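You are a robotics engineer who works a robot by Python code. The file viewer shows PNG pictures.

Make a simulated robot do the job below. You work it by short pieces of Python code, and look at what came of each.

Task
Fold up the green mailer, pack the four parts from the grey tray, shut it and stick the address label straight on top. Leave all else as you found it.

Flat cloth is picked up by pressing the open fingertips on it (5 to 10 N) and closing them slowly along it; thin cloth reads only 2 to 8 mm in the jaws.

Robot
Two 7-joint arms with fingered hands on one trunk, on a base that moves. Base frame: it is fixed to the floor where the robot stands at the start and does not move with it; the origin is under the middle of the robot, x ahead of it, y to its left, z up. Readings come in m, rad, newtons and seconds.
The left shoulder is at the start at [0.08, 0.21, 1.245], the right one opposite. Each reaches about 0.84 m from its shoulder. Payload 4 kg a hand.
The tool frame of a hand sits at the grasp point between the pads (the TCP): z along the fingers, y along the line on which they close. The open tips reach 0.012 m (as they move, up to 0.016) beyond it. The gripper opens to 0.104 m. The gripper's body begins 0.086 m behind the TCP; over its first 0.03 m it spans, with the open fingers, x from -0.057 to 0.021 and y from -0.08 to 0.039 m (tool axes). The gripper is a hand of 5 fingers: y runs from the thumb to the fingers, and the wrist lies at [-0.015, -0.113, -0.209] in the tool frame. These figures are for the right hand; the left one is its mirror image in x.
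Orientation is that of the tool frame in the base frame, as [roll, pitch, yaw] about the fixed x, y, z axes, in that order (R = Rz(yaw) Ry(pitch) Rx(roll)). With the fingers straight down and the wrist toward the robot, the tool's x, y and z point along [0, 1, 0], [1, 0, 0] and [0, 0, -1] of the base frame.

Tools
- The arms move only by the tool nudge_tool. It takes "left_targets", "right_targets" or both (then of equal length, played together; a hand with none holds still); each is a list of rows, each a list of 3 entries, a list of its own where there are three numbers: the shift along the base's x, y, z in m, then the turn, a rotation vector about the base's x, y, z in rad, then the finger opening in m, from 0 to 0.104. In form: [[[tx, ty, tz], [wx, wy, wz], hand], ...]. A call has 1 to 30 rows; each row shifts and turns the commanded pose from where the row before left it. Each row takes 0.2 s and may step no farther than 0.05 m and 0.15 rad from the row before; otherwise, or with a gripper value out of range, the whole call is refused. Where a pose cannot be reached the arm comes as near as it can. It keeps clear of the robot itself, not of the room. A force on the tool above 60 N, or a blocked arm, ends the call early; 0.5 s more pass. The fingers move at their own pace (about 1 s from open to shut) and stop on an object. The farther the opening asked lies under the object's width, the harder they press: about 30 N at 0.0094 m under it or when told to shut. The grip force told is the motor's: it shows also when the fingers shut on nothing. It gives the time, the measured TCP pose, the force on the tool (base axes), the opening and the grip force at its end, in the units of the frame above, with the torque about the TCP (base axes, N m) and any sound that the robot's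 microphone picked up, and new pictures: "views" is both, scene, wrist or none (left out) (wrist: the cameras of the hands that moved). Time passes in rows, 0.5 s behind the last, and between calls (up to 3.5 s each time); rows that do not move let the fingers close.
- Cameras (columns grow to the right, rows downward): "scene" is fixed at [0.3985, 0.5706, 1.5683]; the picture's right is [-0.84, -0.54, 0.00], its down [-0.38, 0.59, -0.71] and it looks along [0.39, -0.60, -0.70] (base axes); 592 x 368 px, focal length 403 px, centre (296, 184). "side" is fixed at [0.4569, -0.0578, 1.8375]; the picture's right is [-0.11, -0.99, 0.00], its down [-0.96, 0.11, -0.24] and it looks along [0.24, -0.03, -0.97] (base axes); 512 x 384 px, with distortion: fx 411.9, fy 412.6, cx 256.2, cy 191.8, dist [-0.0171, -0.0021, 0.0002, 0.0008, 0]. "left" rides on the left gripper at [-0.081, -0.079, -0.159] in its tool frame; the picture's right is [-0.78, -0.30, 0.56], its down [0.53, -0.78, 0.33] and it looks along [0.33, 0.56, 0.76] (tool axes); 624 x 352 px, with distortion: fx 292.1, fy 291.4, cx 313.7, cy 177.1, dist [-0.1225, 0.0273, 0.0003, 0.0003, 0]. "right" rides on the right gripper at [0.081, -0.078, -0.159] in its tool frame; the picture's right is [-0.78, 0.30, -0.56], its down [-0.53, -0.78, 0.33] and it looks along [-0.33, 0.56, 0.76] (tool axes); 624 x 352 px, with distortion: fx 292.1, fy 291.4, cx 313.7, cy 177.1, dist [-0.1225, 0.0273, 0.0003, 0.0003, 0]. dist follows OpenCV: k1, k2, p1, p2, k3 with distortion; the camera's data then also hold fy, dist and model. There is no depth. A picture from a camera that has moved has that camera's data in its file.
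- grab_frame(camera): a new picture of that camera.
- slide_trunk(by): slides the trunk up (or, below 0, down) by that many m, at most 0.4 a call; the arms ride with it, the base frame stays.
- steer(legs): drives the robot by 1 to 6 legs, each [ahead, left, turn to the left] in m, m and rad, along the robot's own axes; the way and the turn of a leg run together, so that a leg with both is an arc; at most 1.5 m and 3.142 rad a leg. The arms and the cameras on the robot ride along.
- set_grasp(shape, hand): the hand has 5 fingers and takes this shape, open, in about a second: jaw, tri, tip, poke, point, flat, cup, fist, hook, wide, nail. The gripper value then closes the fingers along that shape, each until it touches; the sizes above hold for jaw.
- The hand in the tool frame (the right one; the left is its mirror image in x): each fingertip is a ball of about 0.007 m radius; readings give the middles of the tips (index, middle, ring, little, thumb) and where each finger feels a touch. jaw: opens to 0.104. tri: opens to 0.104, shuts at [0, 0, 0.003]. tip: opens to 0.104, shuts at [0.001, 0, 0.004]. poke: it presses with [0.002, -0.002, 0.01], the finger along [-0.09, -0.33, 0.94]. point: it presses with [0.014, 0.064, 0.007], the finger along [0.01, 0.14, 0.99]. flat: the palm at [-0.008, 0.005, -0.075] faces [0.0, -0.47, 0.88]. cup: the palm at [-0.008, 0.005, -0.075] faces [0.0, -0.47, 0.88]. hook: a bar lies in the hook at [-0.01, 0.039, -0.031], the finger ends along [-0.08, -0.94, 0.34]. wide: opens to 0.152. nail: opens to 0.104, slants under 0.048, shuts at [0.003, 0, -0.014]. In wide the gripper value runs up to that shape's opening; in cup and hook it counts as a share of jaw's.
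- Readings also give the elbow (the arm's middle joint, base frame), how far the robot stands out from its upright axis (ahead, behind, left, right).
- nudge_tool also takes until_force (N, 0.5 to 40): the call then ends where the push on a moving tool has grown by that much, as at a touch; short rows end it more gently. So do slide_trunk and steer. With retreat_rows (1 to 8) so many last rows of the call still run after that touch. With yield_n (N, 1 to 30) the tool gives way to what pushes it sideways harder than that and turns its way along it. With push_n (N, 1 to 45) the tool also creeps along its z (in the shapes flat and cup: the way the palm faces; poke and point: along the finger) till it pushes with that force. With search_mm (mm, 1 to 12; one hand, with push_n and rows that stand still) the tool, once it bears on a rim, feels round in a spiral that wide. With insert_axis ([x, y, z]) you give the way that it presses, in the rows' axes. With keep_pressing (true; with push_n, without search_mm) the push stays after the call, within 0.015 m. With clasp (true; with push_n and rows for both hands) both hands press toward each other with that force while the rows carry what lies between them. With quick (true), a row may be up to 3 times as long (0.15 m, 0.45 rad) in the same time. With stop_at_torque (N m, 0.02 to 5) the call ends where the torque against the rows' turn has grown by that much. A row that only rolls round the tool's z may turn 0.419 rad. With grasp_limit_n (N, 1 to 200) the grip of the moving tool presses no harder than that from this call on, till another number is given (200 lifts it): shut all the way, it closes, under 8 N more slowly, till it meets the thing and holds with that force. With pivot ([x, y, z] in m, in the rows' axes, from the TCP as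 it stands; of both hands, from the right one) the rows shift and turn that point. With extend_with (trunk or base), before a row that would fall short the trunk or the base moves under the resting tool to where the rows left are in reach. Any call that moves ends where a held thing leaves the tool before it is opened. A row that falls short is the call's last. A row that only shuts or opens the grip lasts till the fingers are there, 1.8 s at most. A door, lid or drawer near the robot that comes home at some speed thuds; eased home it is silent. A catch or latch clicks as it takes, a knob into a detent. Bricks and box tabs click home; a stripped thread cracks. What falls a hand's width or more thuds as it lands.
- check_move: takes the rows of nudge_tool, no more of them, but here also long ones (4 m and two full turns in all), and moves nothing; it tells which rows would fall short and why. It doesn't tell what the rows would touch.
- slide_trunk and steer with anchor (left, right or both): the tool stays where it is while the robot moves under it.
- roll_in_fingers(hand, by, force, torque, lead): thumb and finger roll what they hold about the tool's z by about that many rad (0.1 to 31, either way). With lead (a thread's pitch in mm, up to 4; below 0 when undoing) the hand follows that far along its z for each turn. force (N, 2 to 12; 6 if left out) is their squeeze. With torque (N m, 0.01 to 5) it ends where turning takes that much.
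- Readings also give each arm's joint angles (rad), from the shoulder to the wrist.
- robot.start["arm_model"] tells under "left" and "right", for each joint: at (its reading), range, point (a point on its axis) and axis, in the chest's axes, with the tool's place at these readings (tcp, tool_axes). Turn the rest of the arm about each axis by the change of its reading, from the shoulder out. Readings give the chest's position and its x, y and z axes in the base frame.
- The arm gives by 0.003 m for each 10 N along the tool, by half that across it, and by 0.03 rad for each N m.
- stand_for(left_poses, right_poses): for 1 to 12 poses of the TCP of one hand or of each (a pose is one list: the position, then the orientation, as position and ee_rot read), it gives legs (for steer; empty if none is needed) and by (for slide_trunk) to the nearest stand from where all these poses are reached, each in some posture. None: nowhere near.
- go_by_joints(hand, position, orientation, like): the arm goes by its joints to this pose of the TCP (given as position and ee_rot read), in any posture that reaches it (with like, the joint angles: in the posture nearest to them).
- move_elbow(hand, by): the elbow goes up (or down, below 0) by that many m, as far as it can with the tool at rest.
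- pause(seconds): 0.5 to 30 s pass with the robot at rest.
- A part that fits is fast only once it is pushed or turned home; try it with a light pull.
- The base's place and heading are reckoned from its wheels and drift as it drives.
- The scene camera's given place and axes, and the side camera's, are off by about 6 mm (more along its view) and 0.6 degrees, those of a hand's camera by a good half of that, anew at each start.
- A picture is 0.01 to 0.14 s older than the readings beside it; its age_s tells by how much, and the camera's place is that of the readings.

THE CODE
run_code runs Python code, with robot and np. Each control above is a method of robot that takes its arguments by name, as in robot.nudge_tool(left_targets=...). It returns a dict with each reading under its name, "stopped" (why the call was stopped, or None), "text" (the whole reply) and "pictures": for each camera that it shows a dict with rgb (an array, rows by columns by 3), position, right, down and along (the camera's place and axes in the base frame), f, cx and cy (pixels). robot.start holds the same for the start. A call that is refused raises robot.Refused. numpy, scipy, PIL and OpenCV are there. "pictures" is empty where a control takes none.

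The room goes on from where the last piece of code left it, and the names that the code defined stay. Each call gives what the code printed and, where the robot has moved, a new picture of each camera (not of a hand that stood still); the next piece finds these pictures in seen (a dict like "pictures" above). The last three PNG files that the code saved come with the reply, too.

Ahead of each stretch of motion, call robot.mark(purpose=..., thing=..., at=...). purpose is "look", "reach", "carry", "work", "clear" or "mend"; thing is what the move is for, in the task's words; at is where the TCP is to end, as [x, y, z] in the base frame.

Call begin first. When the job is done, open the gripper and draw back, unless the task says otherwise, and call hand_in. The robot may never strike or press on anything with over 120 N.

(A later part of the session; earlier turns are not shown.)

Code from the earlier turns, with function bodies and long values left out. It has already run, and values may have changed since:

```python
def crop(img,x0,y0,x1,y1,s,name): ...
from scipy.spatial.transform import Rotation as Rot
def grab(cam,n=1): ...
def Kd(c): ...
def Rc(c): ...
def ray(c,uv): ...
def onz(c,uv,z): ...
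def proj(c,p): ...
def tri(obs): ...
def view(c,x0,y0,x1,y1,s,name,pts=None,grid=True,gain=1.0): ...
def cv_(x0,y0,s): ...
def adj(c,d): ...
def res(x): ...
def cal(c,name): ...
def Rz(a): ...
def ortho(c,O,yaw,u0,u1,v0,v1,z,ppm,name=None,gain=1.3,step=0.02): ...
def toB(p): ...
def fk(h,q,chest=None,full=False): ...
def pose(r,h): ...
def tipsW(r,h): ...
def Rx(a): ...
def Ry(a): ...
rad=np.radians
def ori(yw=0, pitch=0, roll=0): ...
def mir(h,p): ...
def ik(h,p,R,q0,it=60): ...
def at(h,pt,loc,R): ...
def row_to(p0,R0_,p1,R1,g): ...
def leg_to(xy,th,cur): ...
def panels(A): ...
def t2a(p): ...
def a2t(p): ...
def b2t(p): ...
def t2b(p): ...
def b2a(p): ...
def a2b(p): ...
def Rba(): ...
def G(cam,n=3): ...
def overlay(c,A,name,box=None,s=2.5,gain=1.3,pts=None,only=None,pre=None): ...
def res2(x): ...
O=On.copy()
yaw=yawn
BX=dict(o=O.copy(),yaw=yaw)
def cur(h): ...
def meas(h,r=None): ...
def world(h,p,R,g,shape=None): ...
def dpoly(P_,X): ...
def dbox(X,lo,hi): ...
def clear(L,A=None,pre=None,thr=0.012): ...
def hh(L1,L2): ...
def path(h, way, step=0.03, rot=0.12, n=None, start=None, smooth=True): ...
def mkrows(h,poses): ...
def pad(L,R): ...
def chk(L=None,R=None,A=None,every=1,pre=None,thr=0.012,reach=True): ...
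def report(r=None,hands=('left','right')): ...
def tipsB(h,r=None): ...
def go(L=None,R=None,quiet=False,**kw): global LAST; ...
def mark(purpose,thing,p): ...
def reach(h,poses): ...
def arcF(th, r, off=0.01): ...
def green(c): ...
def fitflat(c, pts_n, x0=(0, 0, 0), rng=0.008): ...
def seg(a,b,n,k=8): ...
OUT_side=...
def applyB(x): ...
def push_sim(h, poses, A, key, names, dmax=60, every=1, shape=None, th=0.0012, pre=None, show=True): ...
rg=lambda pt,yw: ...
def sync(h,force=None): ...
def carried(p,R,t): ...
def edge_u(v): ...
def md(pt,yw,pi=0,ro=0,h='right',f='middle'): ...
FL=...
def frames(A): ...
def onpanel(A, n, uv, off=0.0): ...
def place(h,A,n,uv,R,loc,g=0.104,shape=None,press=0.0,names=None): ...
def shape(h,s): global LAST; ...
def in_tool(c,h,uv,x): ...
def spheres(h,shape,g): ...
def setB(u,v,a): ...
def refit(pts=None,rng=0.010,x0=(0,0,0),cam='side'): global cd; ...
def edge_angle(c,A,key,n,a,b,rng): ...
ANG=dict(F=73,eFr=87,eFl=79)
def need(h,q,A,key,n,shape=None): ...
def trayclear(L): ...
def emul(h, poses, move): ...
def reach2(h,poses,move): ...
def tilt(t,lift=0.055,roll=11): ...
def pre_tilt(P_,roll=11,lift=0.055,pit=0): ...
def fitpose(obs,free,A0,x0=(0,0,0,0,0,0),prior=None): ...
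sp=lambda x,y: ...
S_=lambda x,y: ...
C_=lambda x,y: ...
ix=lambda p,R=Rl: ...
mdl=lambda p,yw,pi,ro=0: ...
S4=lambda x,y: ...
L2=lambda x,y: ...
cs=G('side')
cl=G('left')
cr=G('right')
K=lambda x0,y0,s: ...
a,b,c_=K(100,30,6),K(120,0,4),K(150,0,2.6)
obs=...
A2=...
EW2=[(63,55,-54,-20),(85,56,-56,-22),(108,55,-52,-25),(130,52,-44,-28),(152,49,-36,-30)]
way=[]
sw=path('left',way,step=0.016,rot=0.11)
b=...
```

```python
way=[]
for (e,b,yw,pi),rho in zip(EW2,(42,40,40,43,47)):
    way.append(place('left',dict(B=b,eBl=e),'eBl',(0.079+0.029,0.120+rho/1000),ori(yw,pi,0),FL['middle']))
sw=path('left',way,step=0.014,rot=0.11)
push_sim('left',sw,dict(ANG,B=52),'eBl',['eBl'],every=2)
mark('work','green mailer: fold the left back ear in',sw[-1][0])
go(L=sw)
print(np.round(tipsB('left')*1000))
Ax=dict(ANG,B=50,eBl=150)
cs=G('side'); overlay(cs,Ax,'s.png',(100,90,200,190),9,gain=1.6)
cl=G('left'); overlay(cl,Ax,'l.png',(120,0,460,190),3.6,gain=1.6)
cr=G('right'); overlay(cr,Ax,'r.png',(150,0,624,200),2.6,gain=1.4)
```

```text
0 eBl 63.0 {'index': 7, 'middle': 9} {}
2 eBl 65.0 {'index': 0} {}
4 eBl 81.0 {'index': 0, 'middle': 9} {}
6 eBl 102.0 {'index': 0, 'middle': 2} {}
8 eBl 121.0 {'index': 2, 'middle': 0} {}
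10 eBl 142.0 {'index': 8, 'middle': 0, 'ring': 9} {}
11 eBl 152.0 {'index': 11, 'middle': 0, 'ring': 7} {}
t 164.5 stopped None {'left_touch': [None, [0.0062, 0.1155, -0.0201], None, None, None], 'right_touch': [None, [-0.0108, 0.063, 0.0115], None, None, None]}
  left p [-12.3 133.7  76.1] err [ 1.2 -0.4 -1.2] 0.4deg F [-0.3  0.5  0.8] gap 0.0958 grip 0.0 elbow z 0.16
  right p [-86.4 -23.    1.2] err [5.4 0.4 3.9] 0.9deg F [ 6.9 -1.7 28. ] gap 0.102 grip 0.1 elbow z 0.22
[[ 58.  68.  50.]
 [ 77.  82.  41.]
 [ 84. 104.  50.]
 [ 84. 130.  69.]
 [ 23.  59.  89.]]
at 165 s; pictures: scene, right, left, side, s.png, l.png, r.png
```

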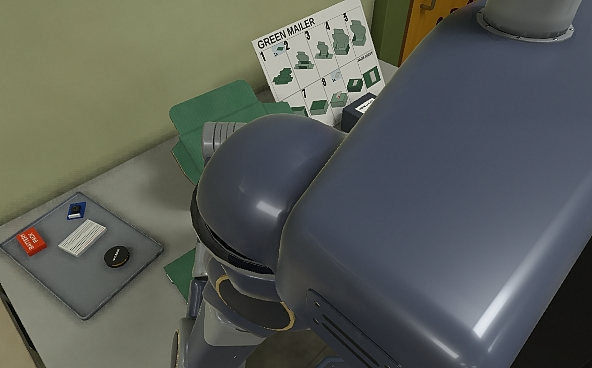

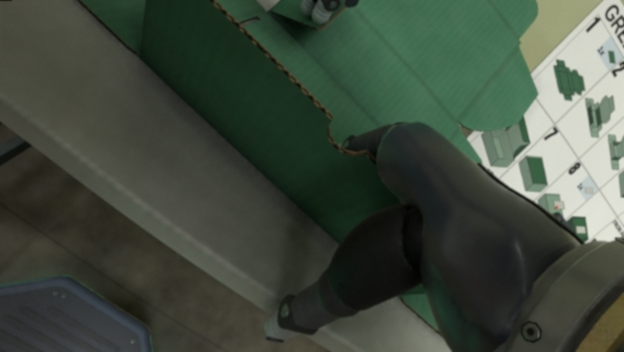

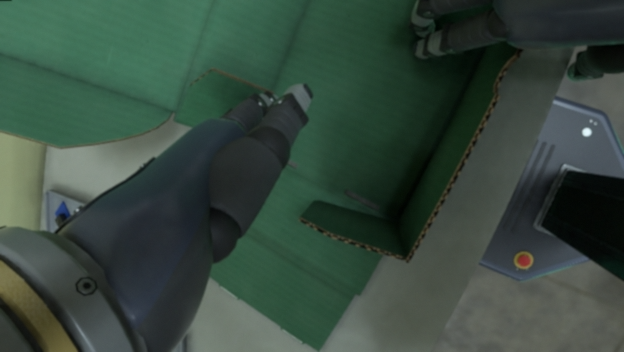

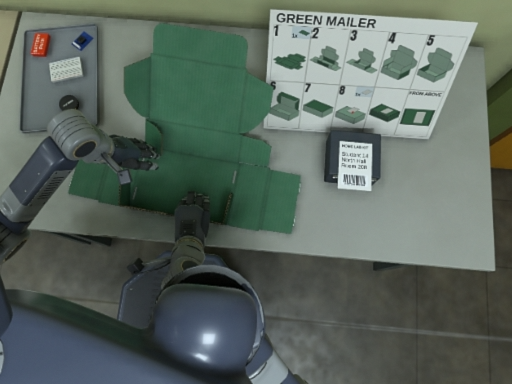

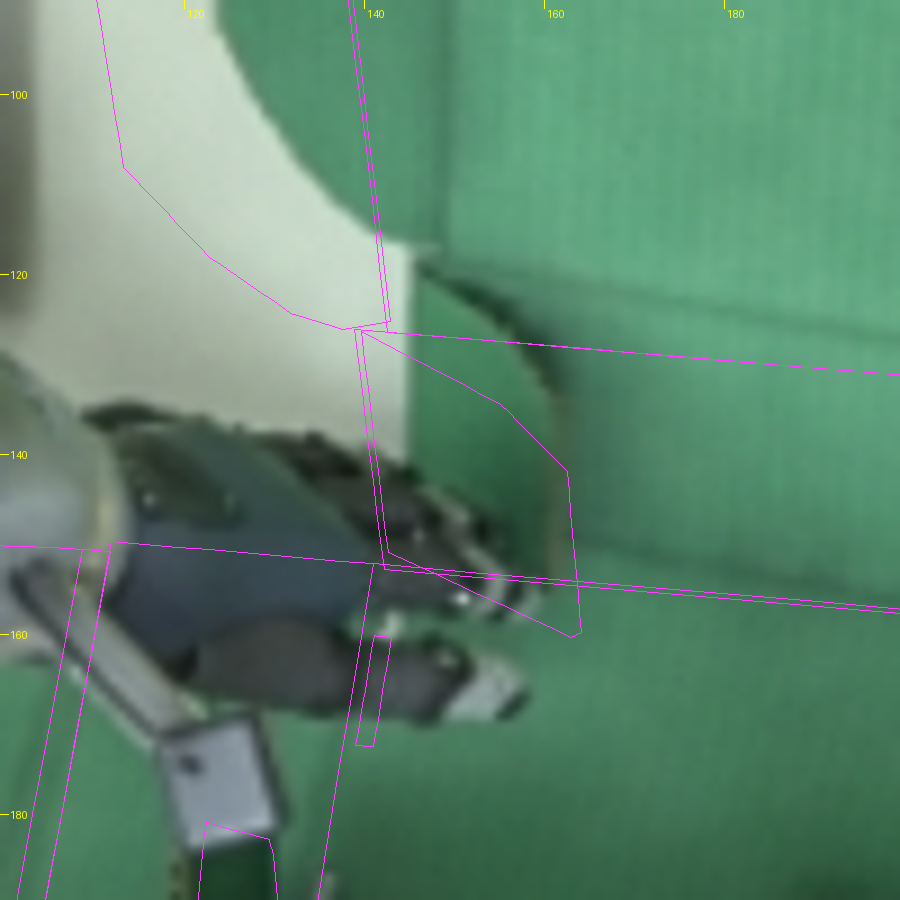

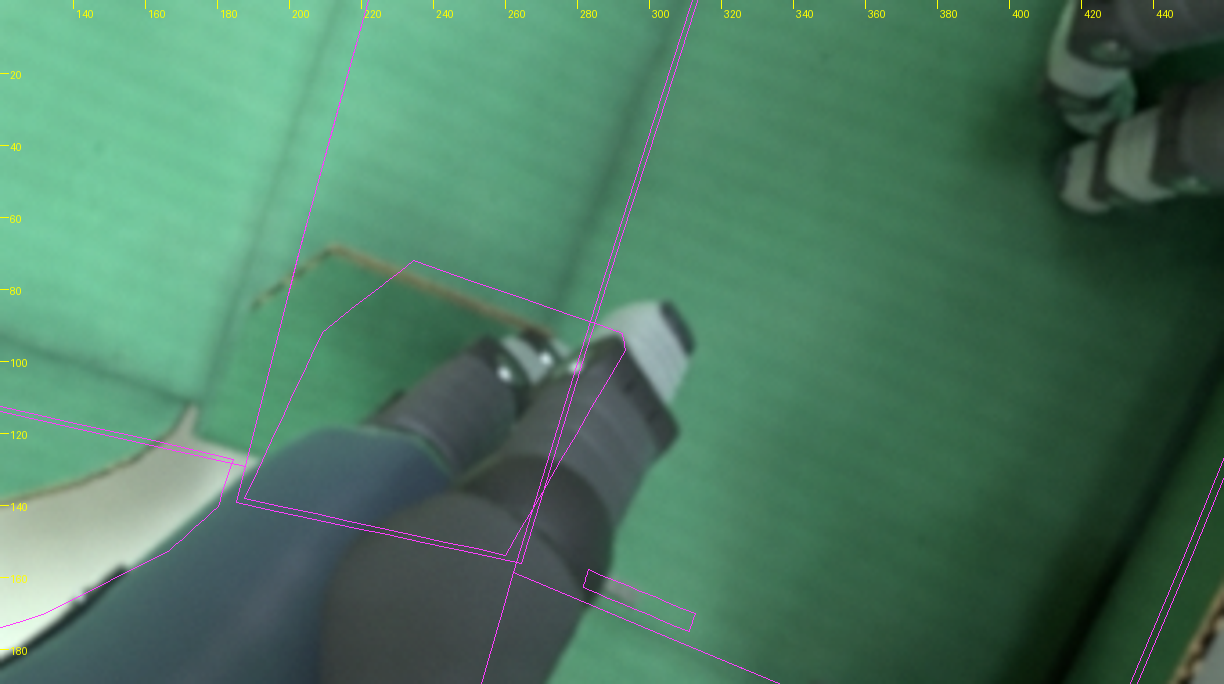

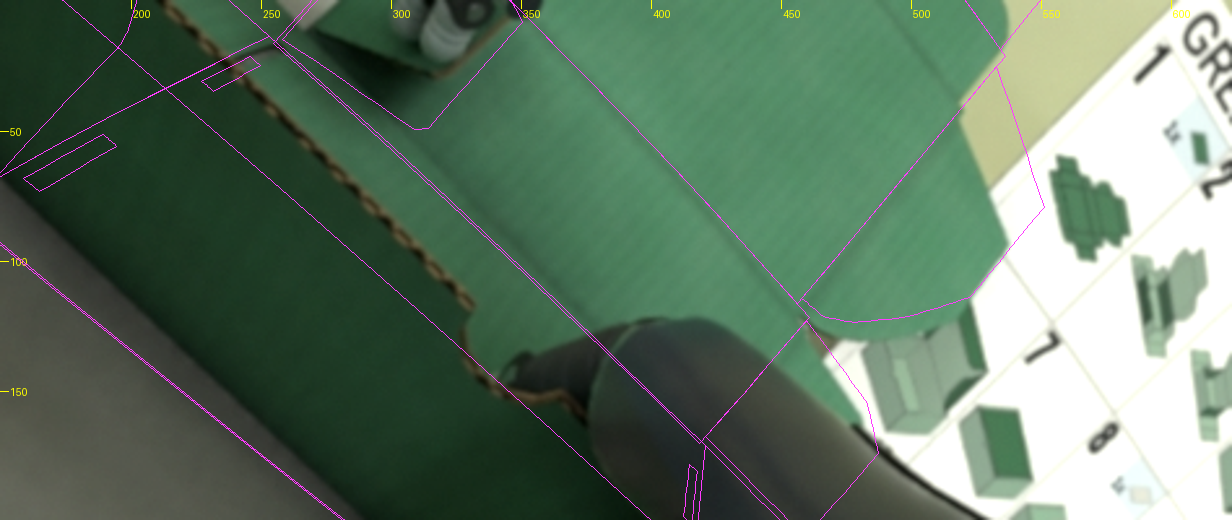

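```python
refit(pts=OUT_side,x0=(0.0,-0.003,-0.08))
view(cs,110,15,290,165,6,'s.png',gain=1.4)
cc=G('scene'); view(cc,150,60,330,180,6,'c.png',gain=1.4)
```

```text
shift [ 5.9  1.8 -5.1] (31, 0.6752772107325181) box [  1.6 -20.4  -1. ] -5.1
at 165 s; pictures: s.png, c.png
```

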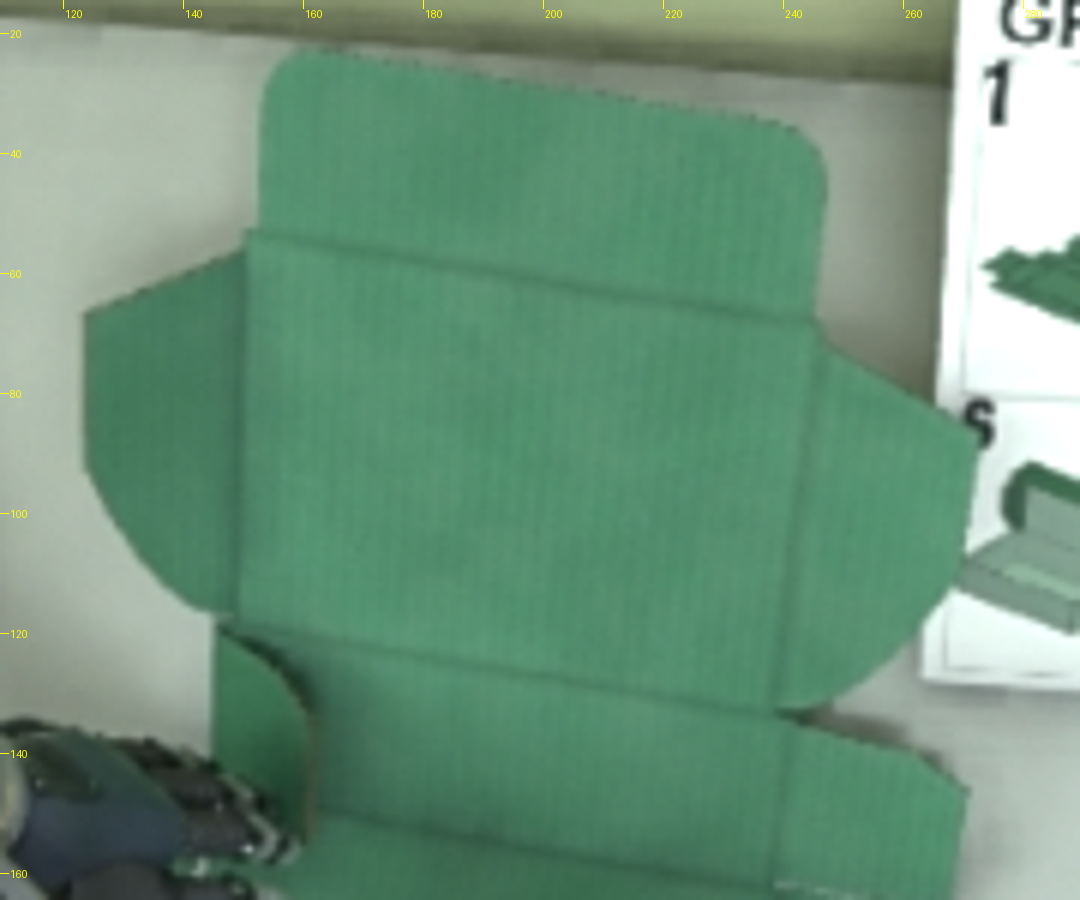

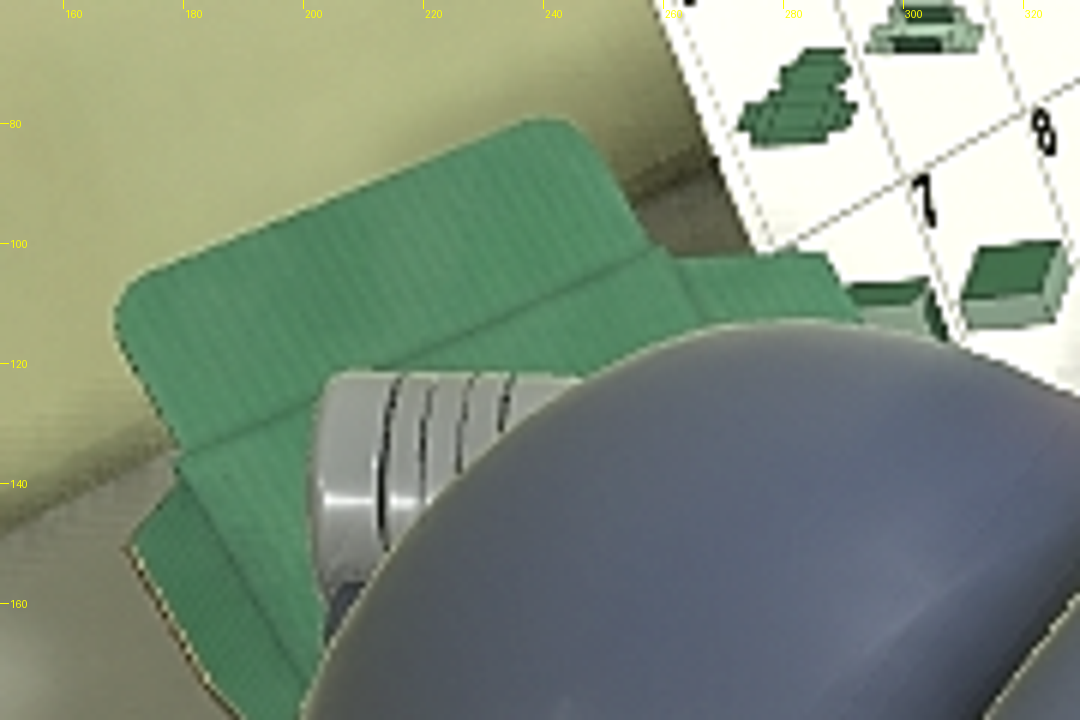

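```python
a,b,c_=K(110,15,6),K(120,0,3.6),K(150,60,6); a9=K(100,90,9)
obs=[(cs,'L',(308,111),a(246,230)),(cs,'L',(308,-111),a(816,322)),(cs,'L',(154,111),a(238,622)),(cs,'L',(154,-111),a(778,712)),(cs,'Dl',(279,178),a(85,315)),(cs,'Dl',(220,178),a(85,465)),(cs,'Dr',(279,-178),a(982,440)),
(cs,'eBr',(136,-195),a(968,790)),(cs,'eBr',(148,-172),a(920,753)),(cs,'eBl',(136,195),a9(562,400)),(cs,'eBl',(148,172),a9(515,322)),
(cl,'eBl',(136,195),b(332,248)),(cl,'eBl',(148,172),b(250,305)),(cl,'L',(154,111),b(192,405)),
(cc,'L',(308,111),c_(172,460)),(cc,'L',(308,-111),c_(660,246)),(cc,'Dl',(279,178),c_(125,546)),(cc,'Dr',(279,-178),c_(826,254))]
A2,pre2,x2=fitpose(obs,['B','L','Dl','eBl','Dr','eBr'],dict(ANG,B=42,eBl=135),prior=(1,1,0.3,0.1,0.1,.3))
SH=np.array([[0.168,-0.2,0],[0.175,-0.625,0],[0.30,-0.625,0.27],[0.293,-0.2,0.27]])
def sheetgap(A,pre=None):
    X=[]
    for n in('Dr','L','T','eBr'):
        P_=panels(A)[n]; P_=pre(P_) if pre else P_
        for i in range(len(P_)): X+=list(np.linspace(P_[i],P_[(i+1)%len(P_)],8))
    X=toB(b2t(np.array(X))); d=dpoly(SH,X); return np.round(d.min()*1000),np.round(X[d.argmin()]*1000)
print(sheetgap(A2),sheetgap(dict(A2,B=55)))
print(np.round(tipsB('left')*1000)); print(np.round(tipsB('right')*1000))
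M=frames(A2)['eBl']; print(np.round((tipsB('left')-M[:3,3])@M[:3,:3]*1000))
overlay(cs,A2,'s.png',(60,15,310,245),4,gain=1.4)
```

```text
pose [ 2.3  1.3  0.1  0.  -0.  -0.1] {'B': np.float64(41.3), 'L': np.float64(-1.2), 'Dl': np.float64(48.1), 'eBl': np.float64(138.9), 'Dr': np.float64(2.9), 'eBr': np.float64(0.3)} rms 0.8
(np.float64(9.0), array([ 220., -199.,  135.])) (np.float64(56.0), array([ 186., -187.,  169.]))
[[ 46.  70.  50.]
 [ 64.  86.  41.]
 [ 69. 109.  50.]
 [ 66. 135.  69.]
 [ 12.  59.  89.]]
[[ -34.  -14.    6.]
 [ -28.  -29.    7.]
 [ -25.  -47.    9.]
 [ -27.  -63.   28.]
 [-146.  -46.   -9.]]
[[ 88. 197. -14.]
 [ 95. 173. -11.]
 [105. 158. -28.]
 [116. 149. -57.]
 [ 88. 240. -46.]]
at 165 s; pictures: s.png
```

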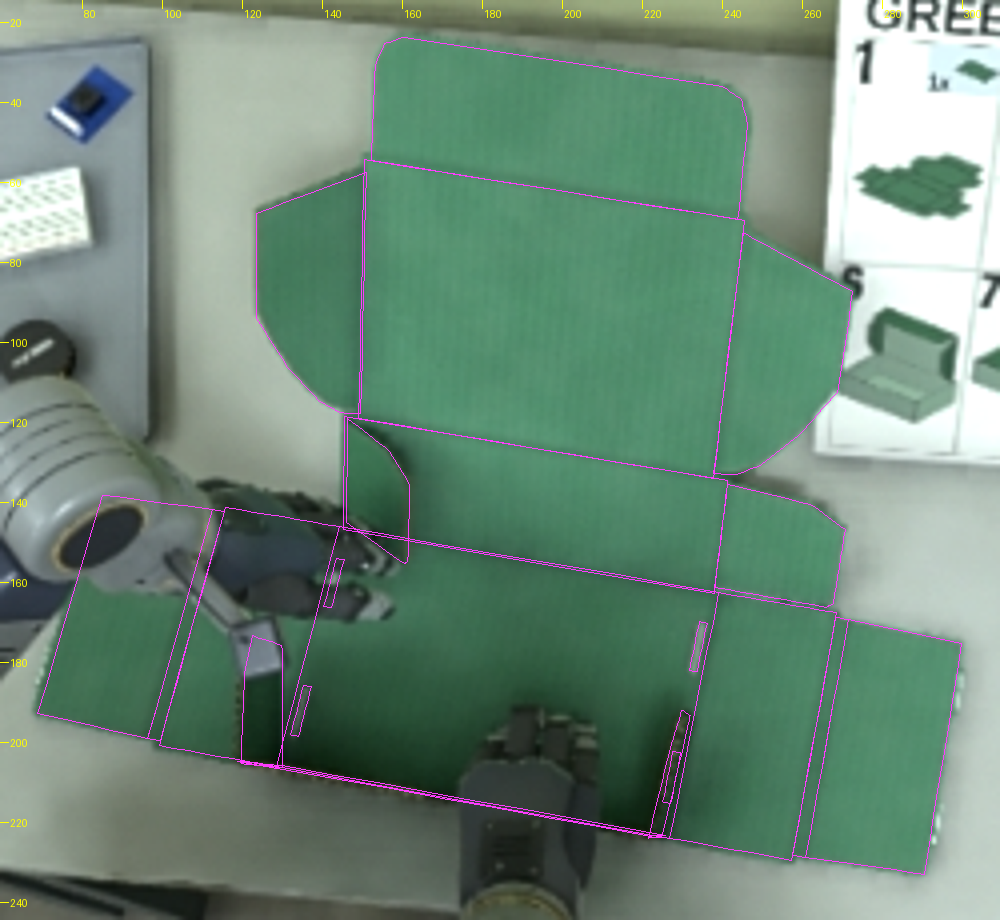

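```python
ANG.update(B=55,eBl=80,Dl=47,Dr=2)
Lp=path('left',[mdl((44,112,55),-34,-28),mdl((22,146,78),-30,-26),mdl((15,135,128),-22,-20)],step=0.025)
for q in Lp: print(np.round(q[0]*1000),clear(world('left',*q),ANG,None,0.012),hh(world('left',*q),world('right',*meas('right'),0.1)))
print(reach('left',Lp), clear(world('left',*Lp[-1][:2],0.104,'jaw'),ANG,None,0.03),hh(world('left',*Lp[-1][:2],0.104,'jaw'),world('right',*meas('right'),0.1)))
# planned final place of the box and test of later poses
BX0=dict(BX)
def withB(u,v,a,f):
    old=dict(BX); setB(u,v,a)
    try: return f()
    finally: BX.update(old)
def earpinch(B,e,lean,r=38,rho=55,g=0.0,pitch=0):
    M=frames(dict(B=B,eBl=e))['eBl']; p=M[:3,:3]@np.array([0.079+r/1000,0.120+rho/1000,-0.00125])+M[:3,3]
    y=M[:3,2]; dn=-M[:3,0]; out=M[:3,1]
    z=dn*np.cos(rad(lean))-out*np.sin(rad(lean)); R=np.c_[np.cross(y,z),y,z]
    return (p,Rot.from_rotvec(R[:,0]*rad(-pitch)).as_matrix()@R,g)
for B,e,g in((55,80,0.05),(55,80,0.0),(92,100,0.0),(92,110,0.0),(92,120,0.0)):
    for lean in(15,25,35):
        q=earpinch(B,e,lean,g=g); print(B,e,lean,np.round(q[0]*1000),clear(world('left',*q,'jaw'),dict(ANG,B=B,eBl=e),None,0.008))
```

```text
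[-41. 148.  84.] {'eBl': 'ring -6'} thumb-index 89
[-51. 164.  91.] {'eBl': 'ring 1'} thumb-index 101
[-63. 177. 101.] {'eBl': 'middle -0'} thumb-index 114
[-73. 181. 113.] {} thumb-palm 122
[-81. 175. 129.] {} thumb-palm 126
[-87. 165. 146.] {} thumb-palm 129
['every row is in reach'] {} thumb-cam 147
55 80 15 [ 56. 129.  61.] {'Dl': 'palm -16'}
55 80 25 [ 56. 129.  61.] {'Dl': 'palm -8'}
55 80 35 [ 56. 129.  61.] {}
55 80 15 [ 56. 129.  61.] {'eBl': 'little -1', 'Dl': 'palm -16'}
55 80 25 [ 56. 129.  61.] {'eBl': 'little -1', 'Dl': 'palm -8'}
55 80 35 [ 56. 129.  61.] {'eBl': 'ring -1'}
92 100 15 [ 24. 110.  35.] {'B': 'little 7', 'L': 'little 6', 'eBl': 'little -1', 'Dl': 'palm -12'}
92 100 25 [ 24. 110.  35.] {'eFl': 'thumb 1', 'eBl': 'little -1'}
92 100 35 [ 24. 110.  35.] {'eFl': 'thumb -7', 'eBl': 'ring -1'}
92 110 15 [ 26. 101.  35.] {'B': 'little 3', 'L': 'little 0', 'eFl': 'thumb 6', 'eBl': 'little -1', 'Dl': 'palm -1'}
92 110 25 [ 26. 101.  35.] {'eFl': 'thumb 0', 'eBl': 'little -1'}
92 110 35 [ 26. 101.  35.] {'eFl': 'thumb -4', 'eBl': 'ring -1'}
92 120 15 [30. 92. 35.] {'B': 'little -1', 'L': 'little -6', 'eBl': 'little -1', 'Dl': 'little 8'}
92 120 25 [30. 92. 35.] {'B': 'little 6', 'L': 'little 2', 'eBl': 'little -1'}
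92 120 35 [30. 92. 35.] {'eBl': 'ring -1'}
at 165 s; pictures: scene, side
```

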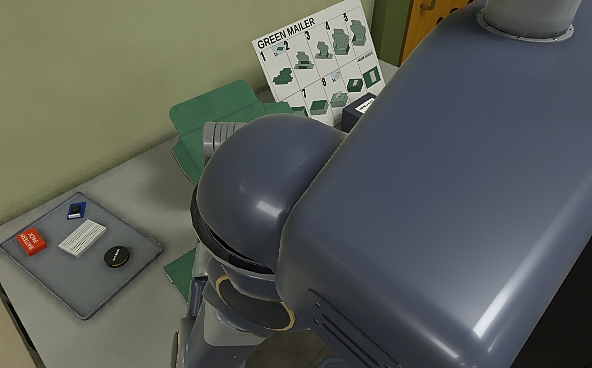

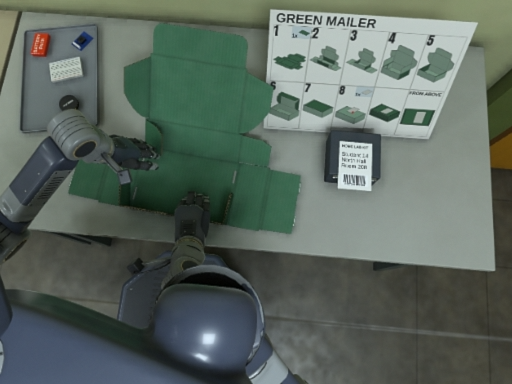

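```python
Lp=path('left',[mdl((40,112,55),-34,-28),mdl((14,146,78),-30,-26),mdl((12,135,125),-20,-20)],step=0.025)
print([clear(world('left',*q),ANG,None,0.012) for q in Lp])
mark('clear','green mailer: left back ear',Lp[-1][0])
go(L=Lp)
shape('left','jaw')
refit(pts=OUT_side)
cs=G('side'); overlay(cs,ANG,'s.png',(60,15,310,245),4,gain=1.4)
cl=G('left'); overlay(cl,ANG,'l.png',None,2,gain=1.4)
```

```text
[{'eBl': 'ring -6'}, {'eBl': 'ring -1'}, {'eBl': 'middle 3'}, {}, {}, {}]
t 166.4 stopped None {'right_touch': [None, [-0.0106, 0.0635, 0.0112], None, None, None]}
  left p [-92.6 159.5 140.8] err [-1.7 -1.5 -2.5] 0.3deg F [ 0.4 -1.   0.3] gap 0.0958 grip 0.0 elbow z 0.17
  right p [-89.6 -33.2   1.5] err [5.6 0.6 4.2] 1.2deg F [ 7.4 -3.2 27.1] gap 0.1021 grip 0.0 elbow z 0.22
shift [-0.2 -0.9 -0. ] (32, 0.3030550603620846) box [  1.4 -21.2  -1. ] -5.1
at 167 s; pictures: scene, left, side, s.png, l.png
```

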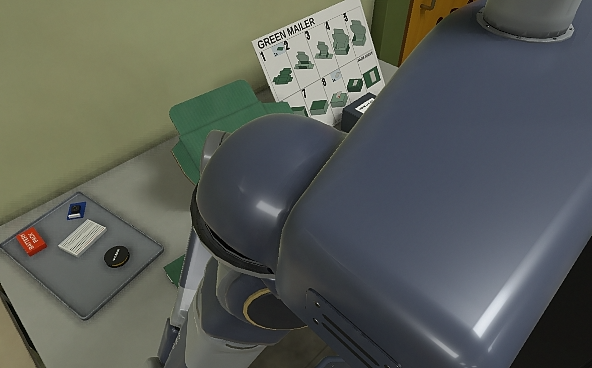

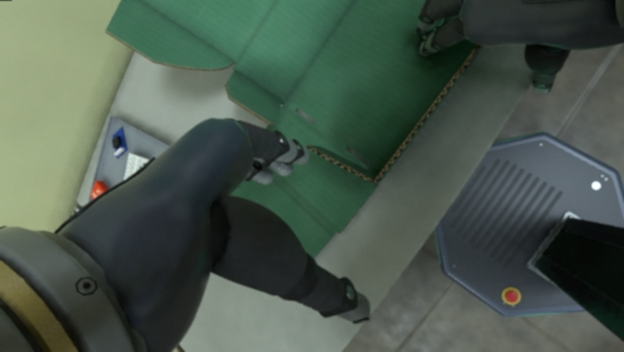

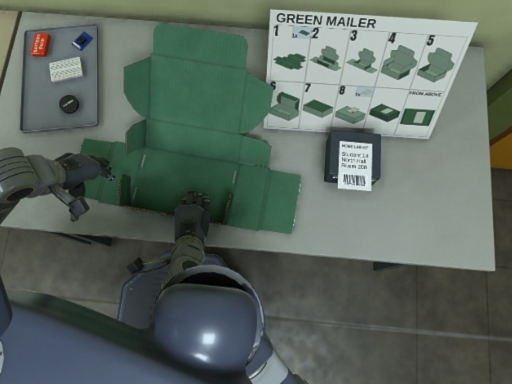

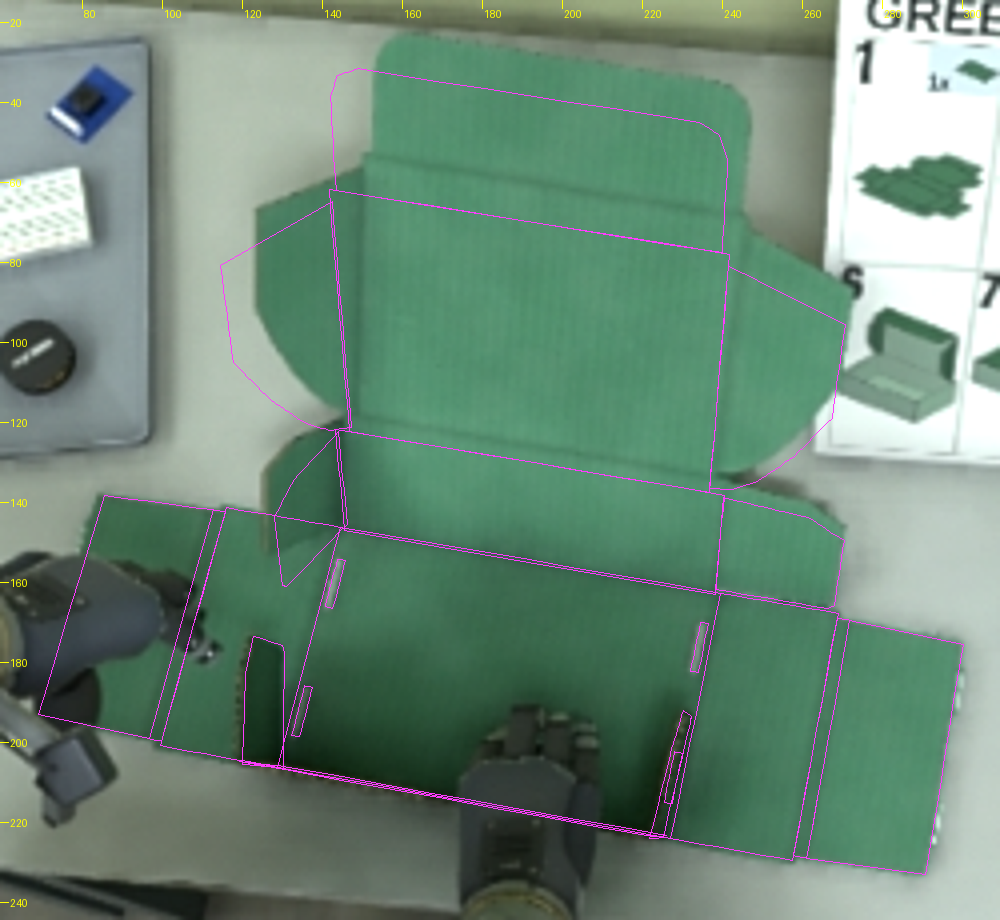

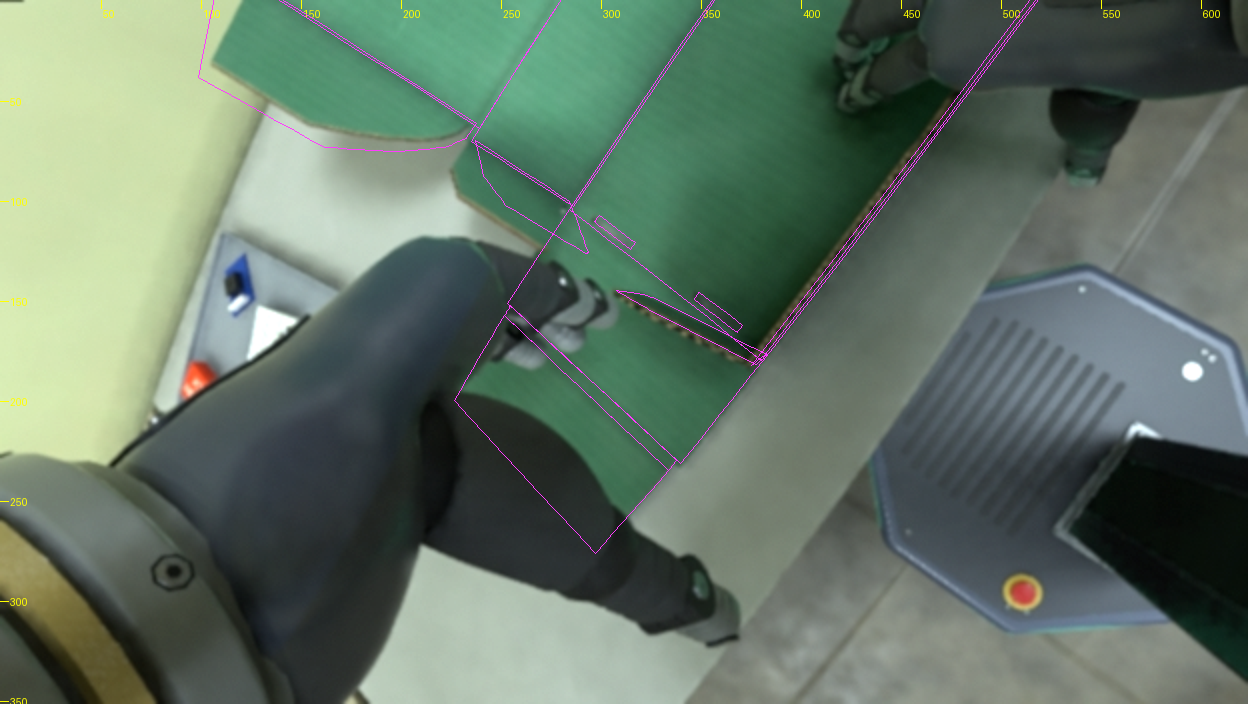

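```python
ANG.update(B=41,eBl=75)
def tb(p): return t2b(O+Rz(yaw)@(np.array(p)/1000))   # table frame (mm) -> box frame
dA=lambda:np.degrees(yaw-BX['yaw'])
pr,Rr=meas('right'); pcr,Rcr=cur('right')
Rw=(tb((20,-285,135)),ori(80+dA(),-8),0.104)
Rp=path('right',[(pr+[0,0,0.03],Rcr,0.104),(pr+[0.004,0,0.095],Rcr,0.104),(np.array([-0.055,-0.14,0.125]),ori(30,0),0.104),Rw],step=0.04,rot=0.14)
RL=ori(-3,4); pF=np.array([-0.084,0.020,0.028])
pl,Rl_=cur('left')
n=len(Rp)
Lp=[(pl,Rl_,0.104)]*5+path('left',[(np.array([-0.088,0.07,0.125]),ori(-8,0),0.08),(pF+[-0.004,0,0.075],RL,0.064)],n=n-5)
print(n); chk(L=Lp,R=Rp,A=ANG,every=2,thr=0.012)
print(clear(world('right',*Rw,'flat'),ANG,None,0.04))
```

```text
13
0 L {} R {} cam-cam 125
2 L {} R {} cam-cam 87
4 L {} R {} cam-cam 134
6 L {} R {} cam-cam 160
8 L {} R {} cam-cam 187
10 L {} R {} index-index 205
12 L {} R {} index-index 209
['every row is in reach']
{}
at 167 s; pictures: scene, side
```

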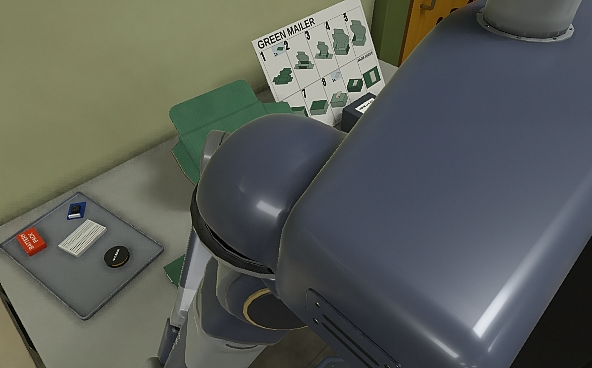

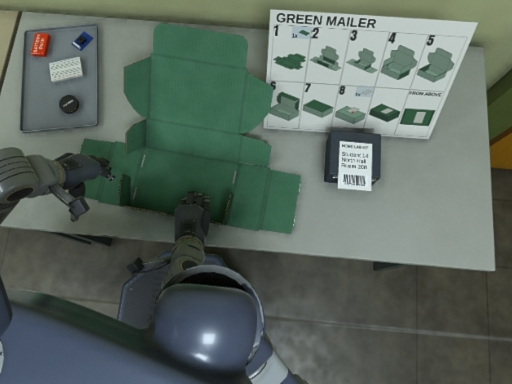

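```python
mark('reach','green mailer: front wall (left hand)',pF)
go(L=Lp,R=Rp)
sync('right',force=[0,0,0])
refit(pts=OUT_side)
cs=G('side'); overlay(cs,ANG,'s.png',(60,15,360,265),3.4,gain=1.4)
cl=G('left'); overlay(cl,ANG,'l.png',None,2,gain=1.4)
cr=G('right'); overlay(cr,ANG,'r.png',None,2,gain=1.3)
```

```text
t 171.4 stopped None {}
  left p [-87.5  17.5 102.9] err [ 0.5 -2.5 -0.1] 0.2deg F [-0.1  0.4  0.4] gap 0.0653 grip 0.0 elbow z 0.14
  right p [  37.9 -262.7  122.5] err [ -4.   -1.6 -13.5] 3.2deg F [-0.2  0.   0.5] gap 0.1021 grip 0.0 elbow z 0.26
shift [-13.7   0.4   0.1] (40, 0.6270649796639547) box [-12.3 -19.6  -1. ] -5.0
at 171 s; pictures: scene, right, left, side, s.png, l.png, r.png
```

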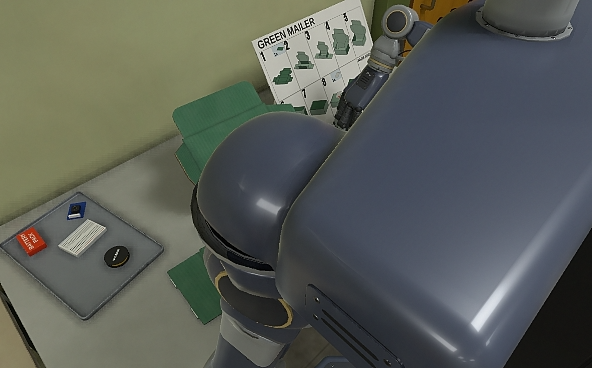

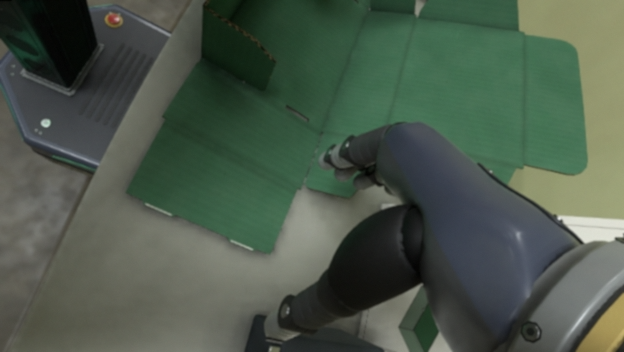

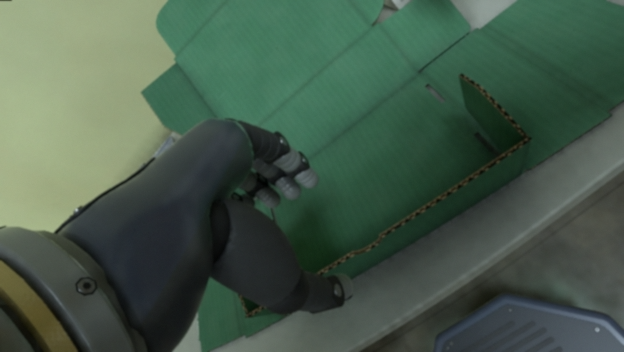

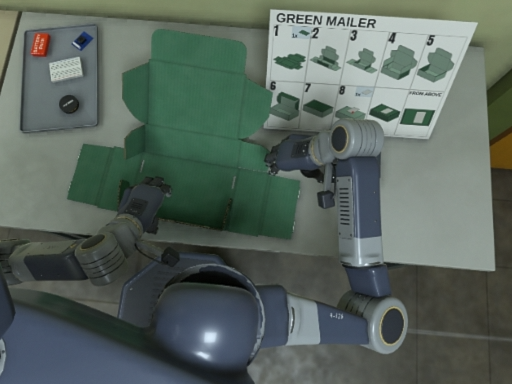

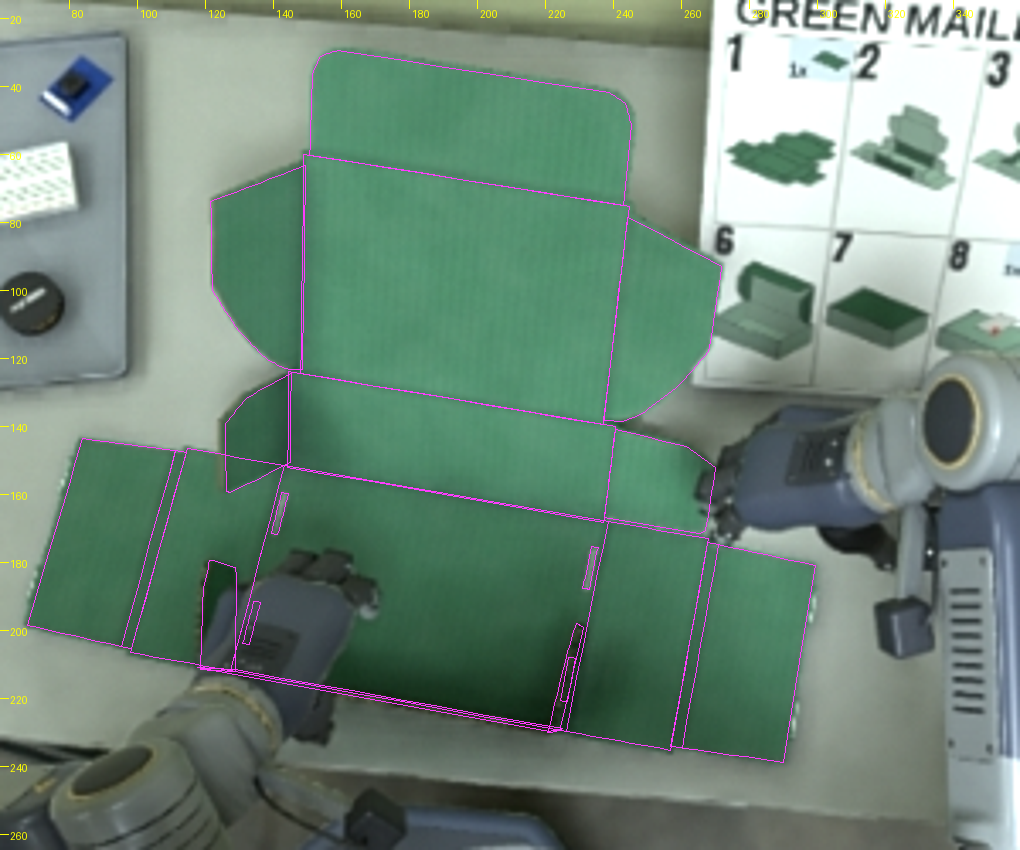

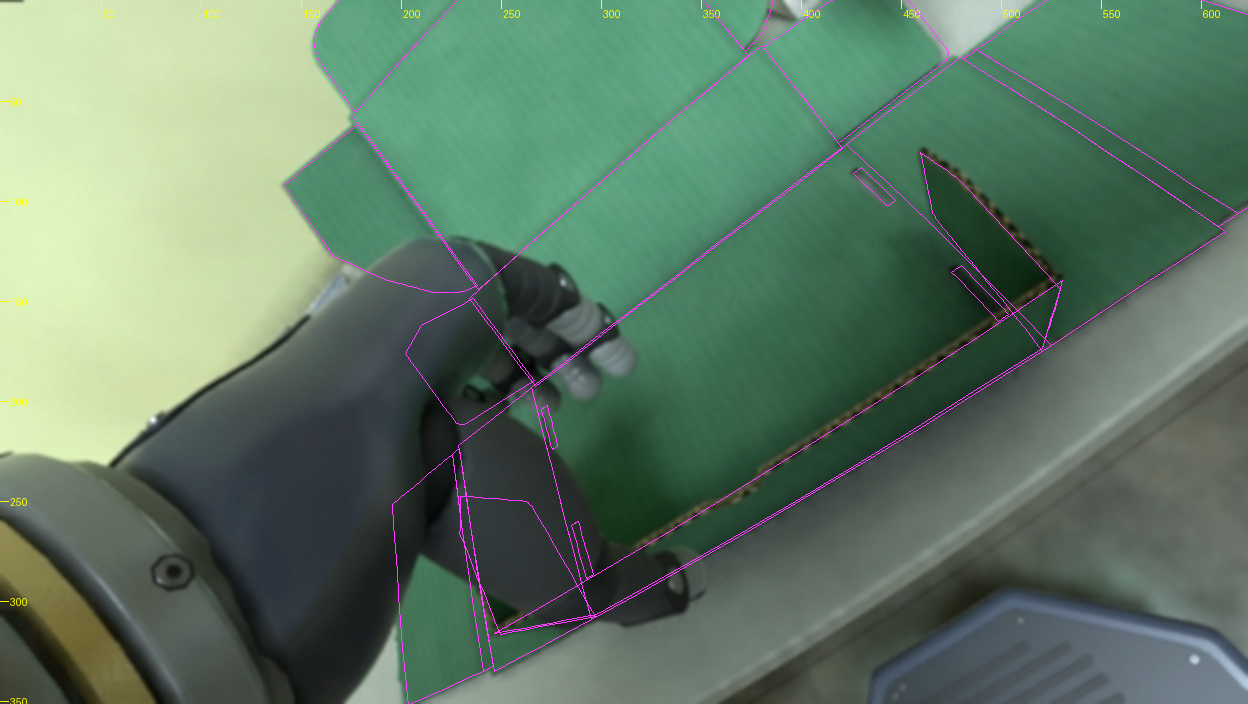

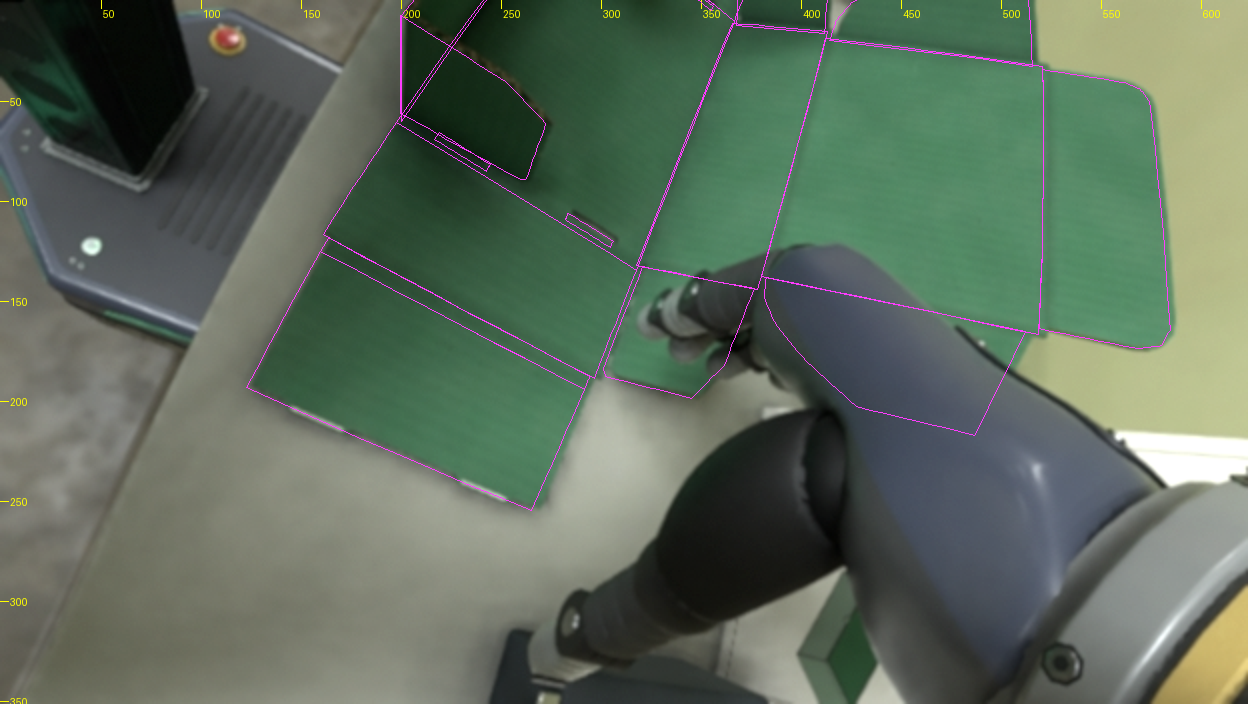

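```python
sync('left')
RL=ori(-3,4); pF=np.array([-0.084,0.020,0.027])
Lp=path('left',[(pF+[-0.004,0,0.055],RL,0.064),(pF+[-0.001,0,0.02],RL,0.05),(pF,RL,0.036)],step=0.025)
chk(L=Lp,A=ANG,thr=0.008)
mark('reach','green mailer: front wall',pF)
go(L=Lp+[(pF,RL,0.0)])
print(np.round(tipsB('left')*1000))
refit(pts=OUT_side)
cl=G('left'); overlay(cl,dict(ANG,F=85),'l.png',None,2,gain=1.4)
```

```text
0 L {} R {} index-index 210
1 L {} R {} index-index 215
2 L {} R {} index-index 218
3 L {} R {} index-index 221
['every row is in reach']
t 174.7 stopped None {'left_touch': [[-0.0055, 0.0034, 0.0037], [0.0091, 0.0017, 0.0044], [0.0281, -0.0008, 0.0007], None, [-0.0006, 0.0007, 0.0022]]}
  left p [-86.4  23.5  23.8] err [-2.4  3.5 -3.2] 0.3deg F [-0.1 -1.2  0.7] gap 0.0013 grip 30.1 elbow z 0.16
  right p [  51.3 -263.3  122.4] err [-0.1 -0.1 -0.1] 0.0deg F [-0.2  0.9 -0.6] gap 0.1021 grip 0.0 elbow z 0.26
[[-80.  17.  21.]
 [-78.  33.  20.]
 [-81.  51.  24.]
 [-79.  65.  36.]
 [-92.  23.  21.]]
shift [-0.9  5.1  4.1] (37, 0.8929055031576323) box [-12.7 -14.4  -1. ] -0.9
at 175 s; pictures: scene, left, side, l.png
```

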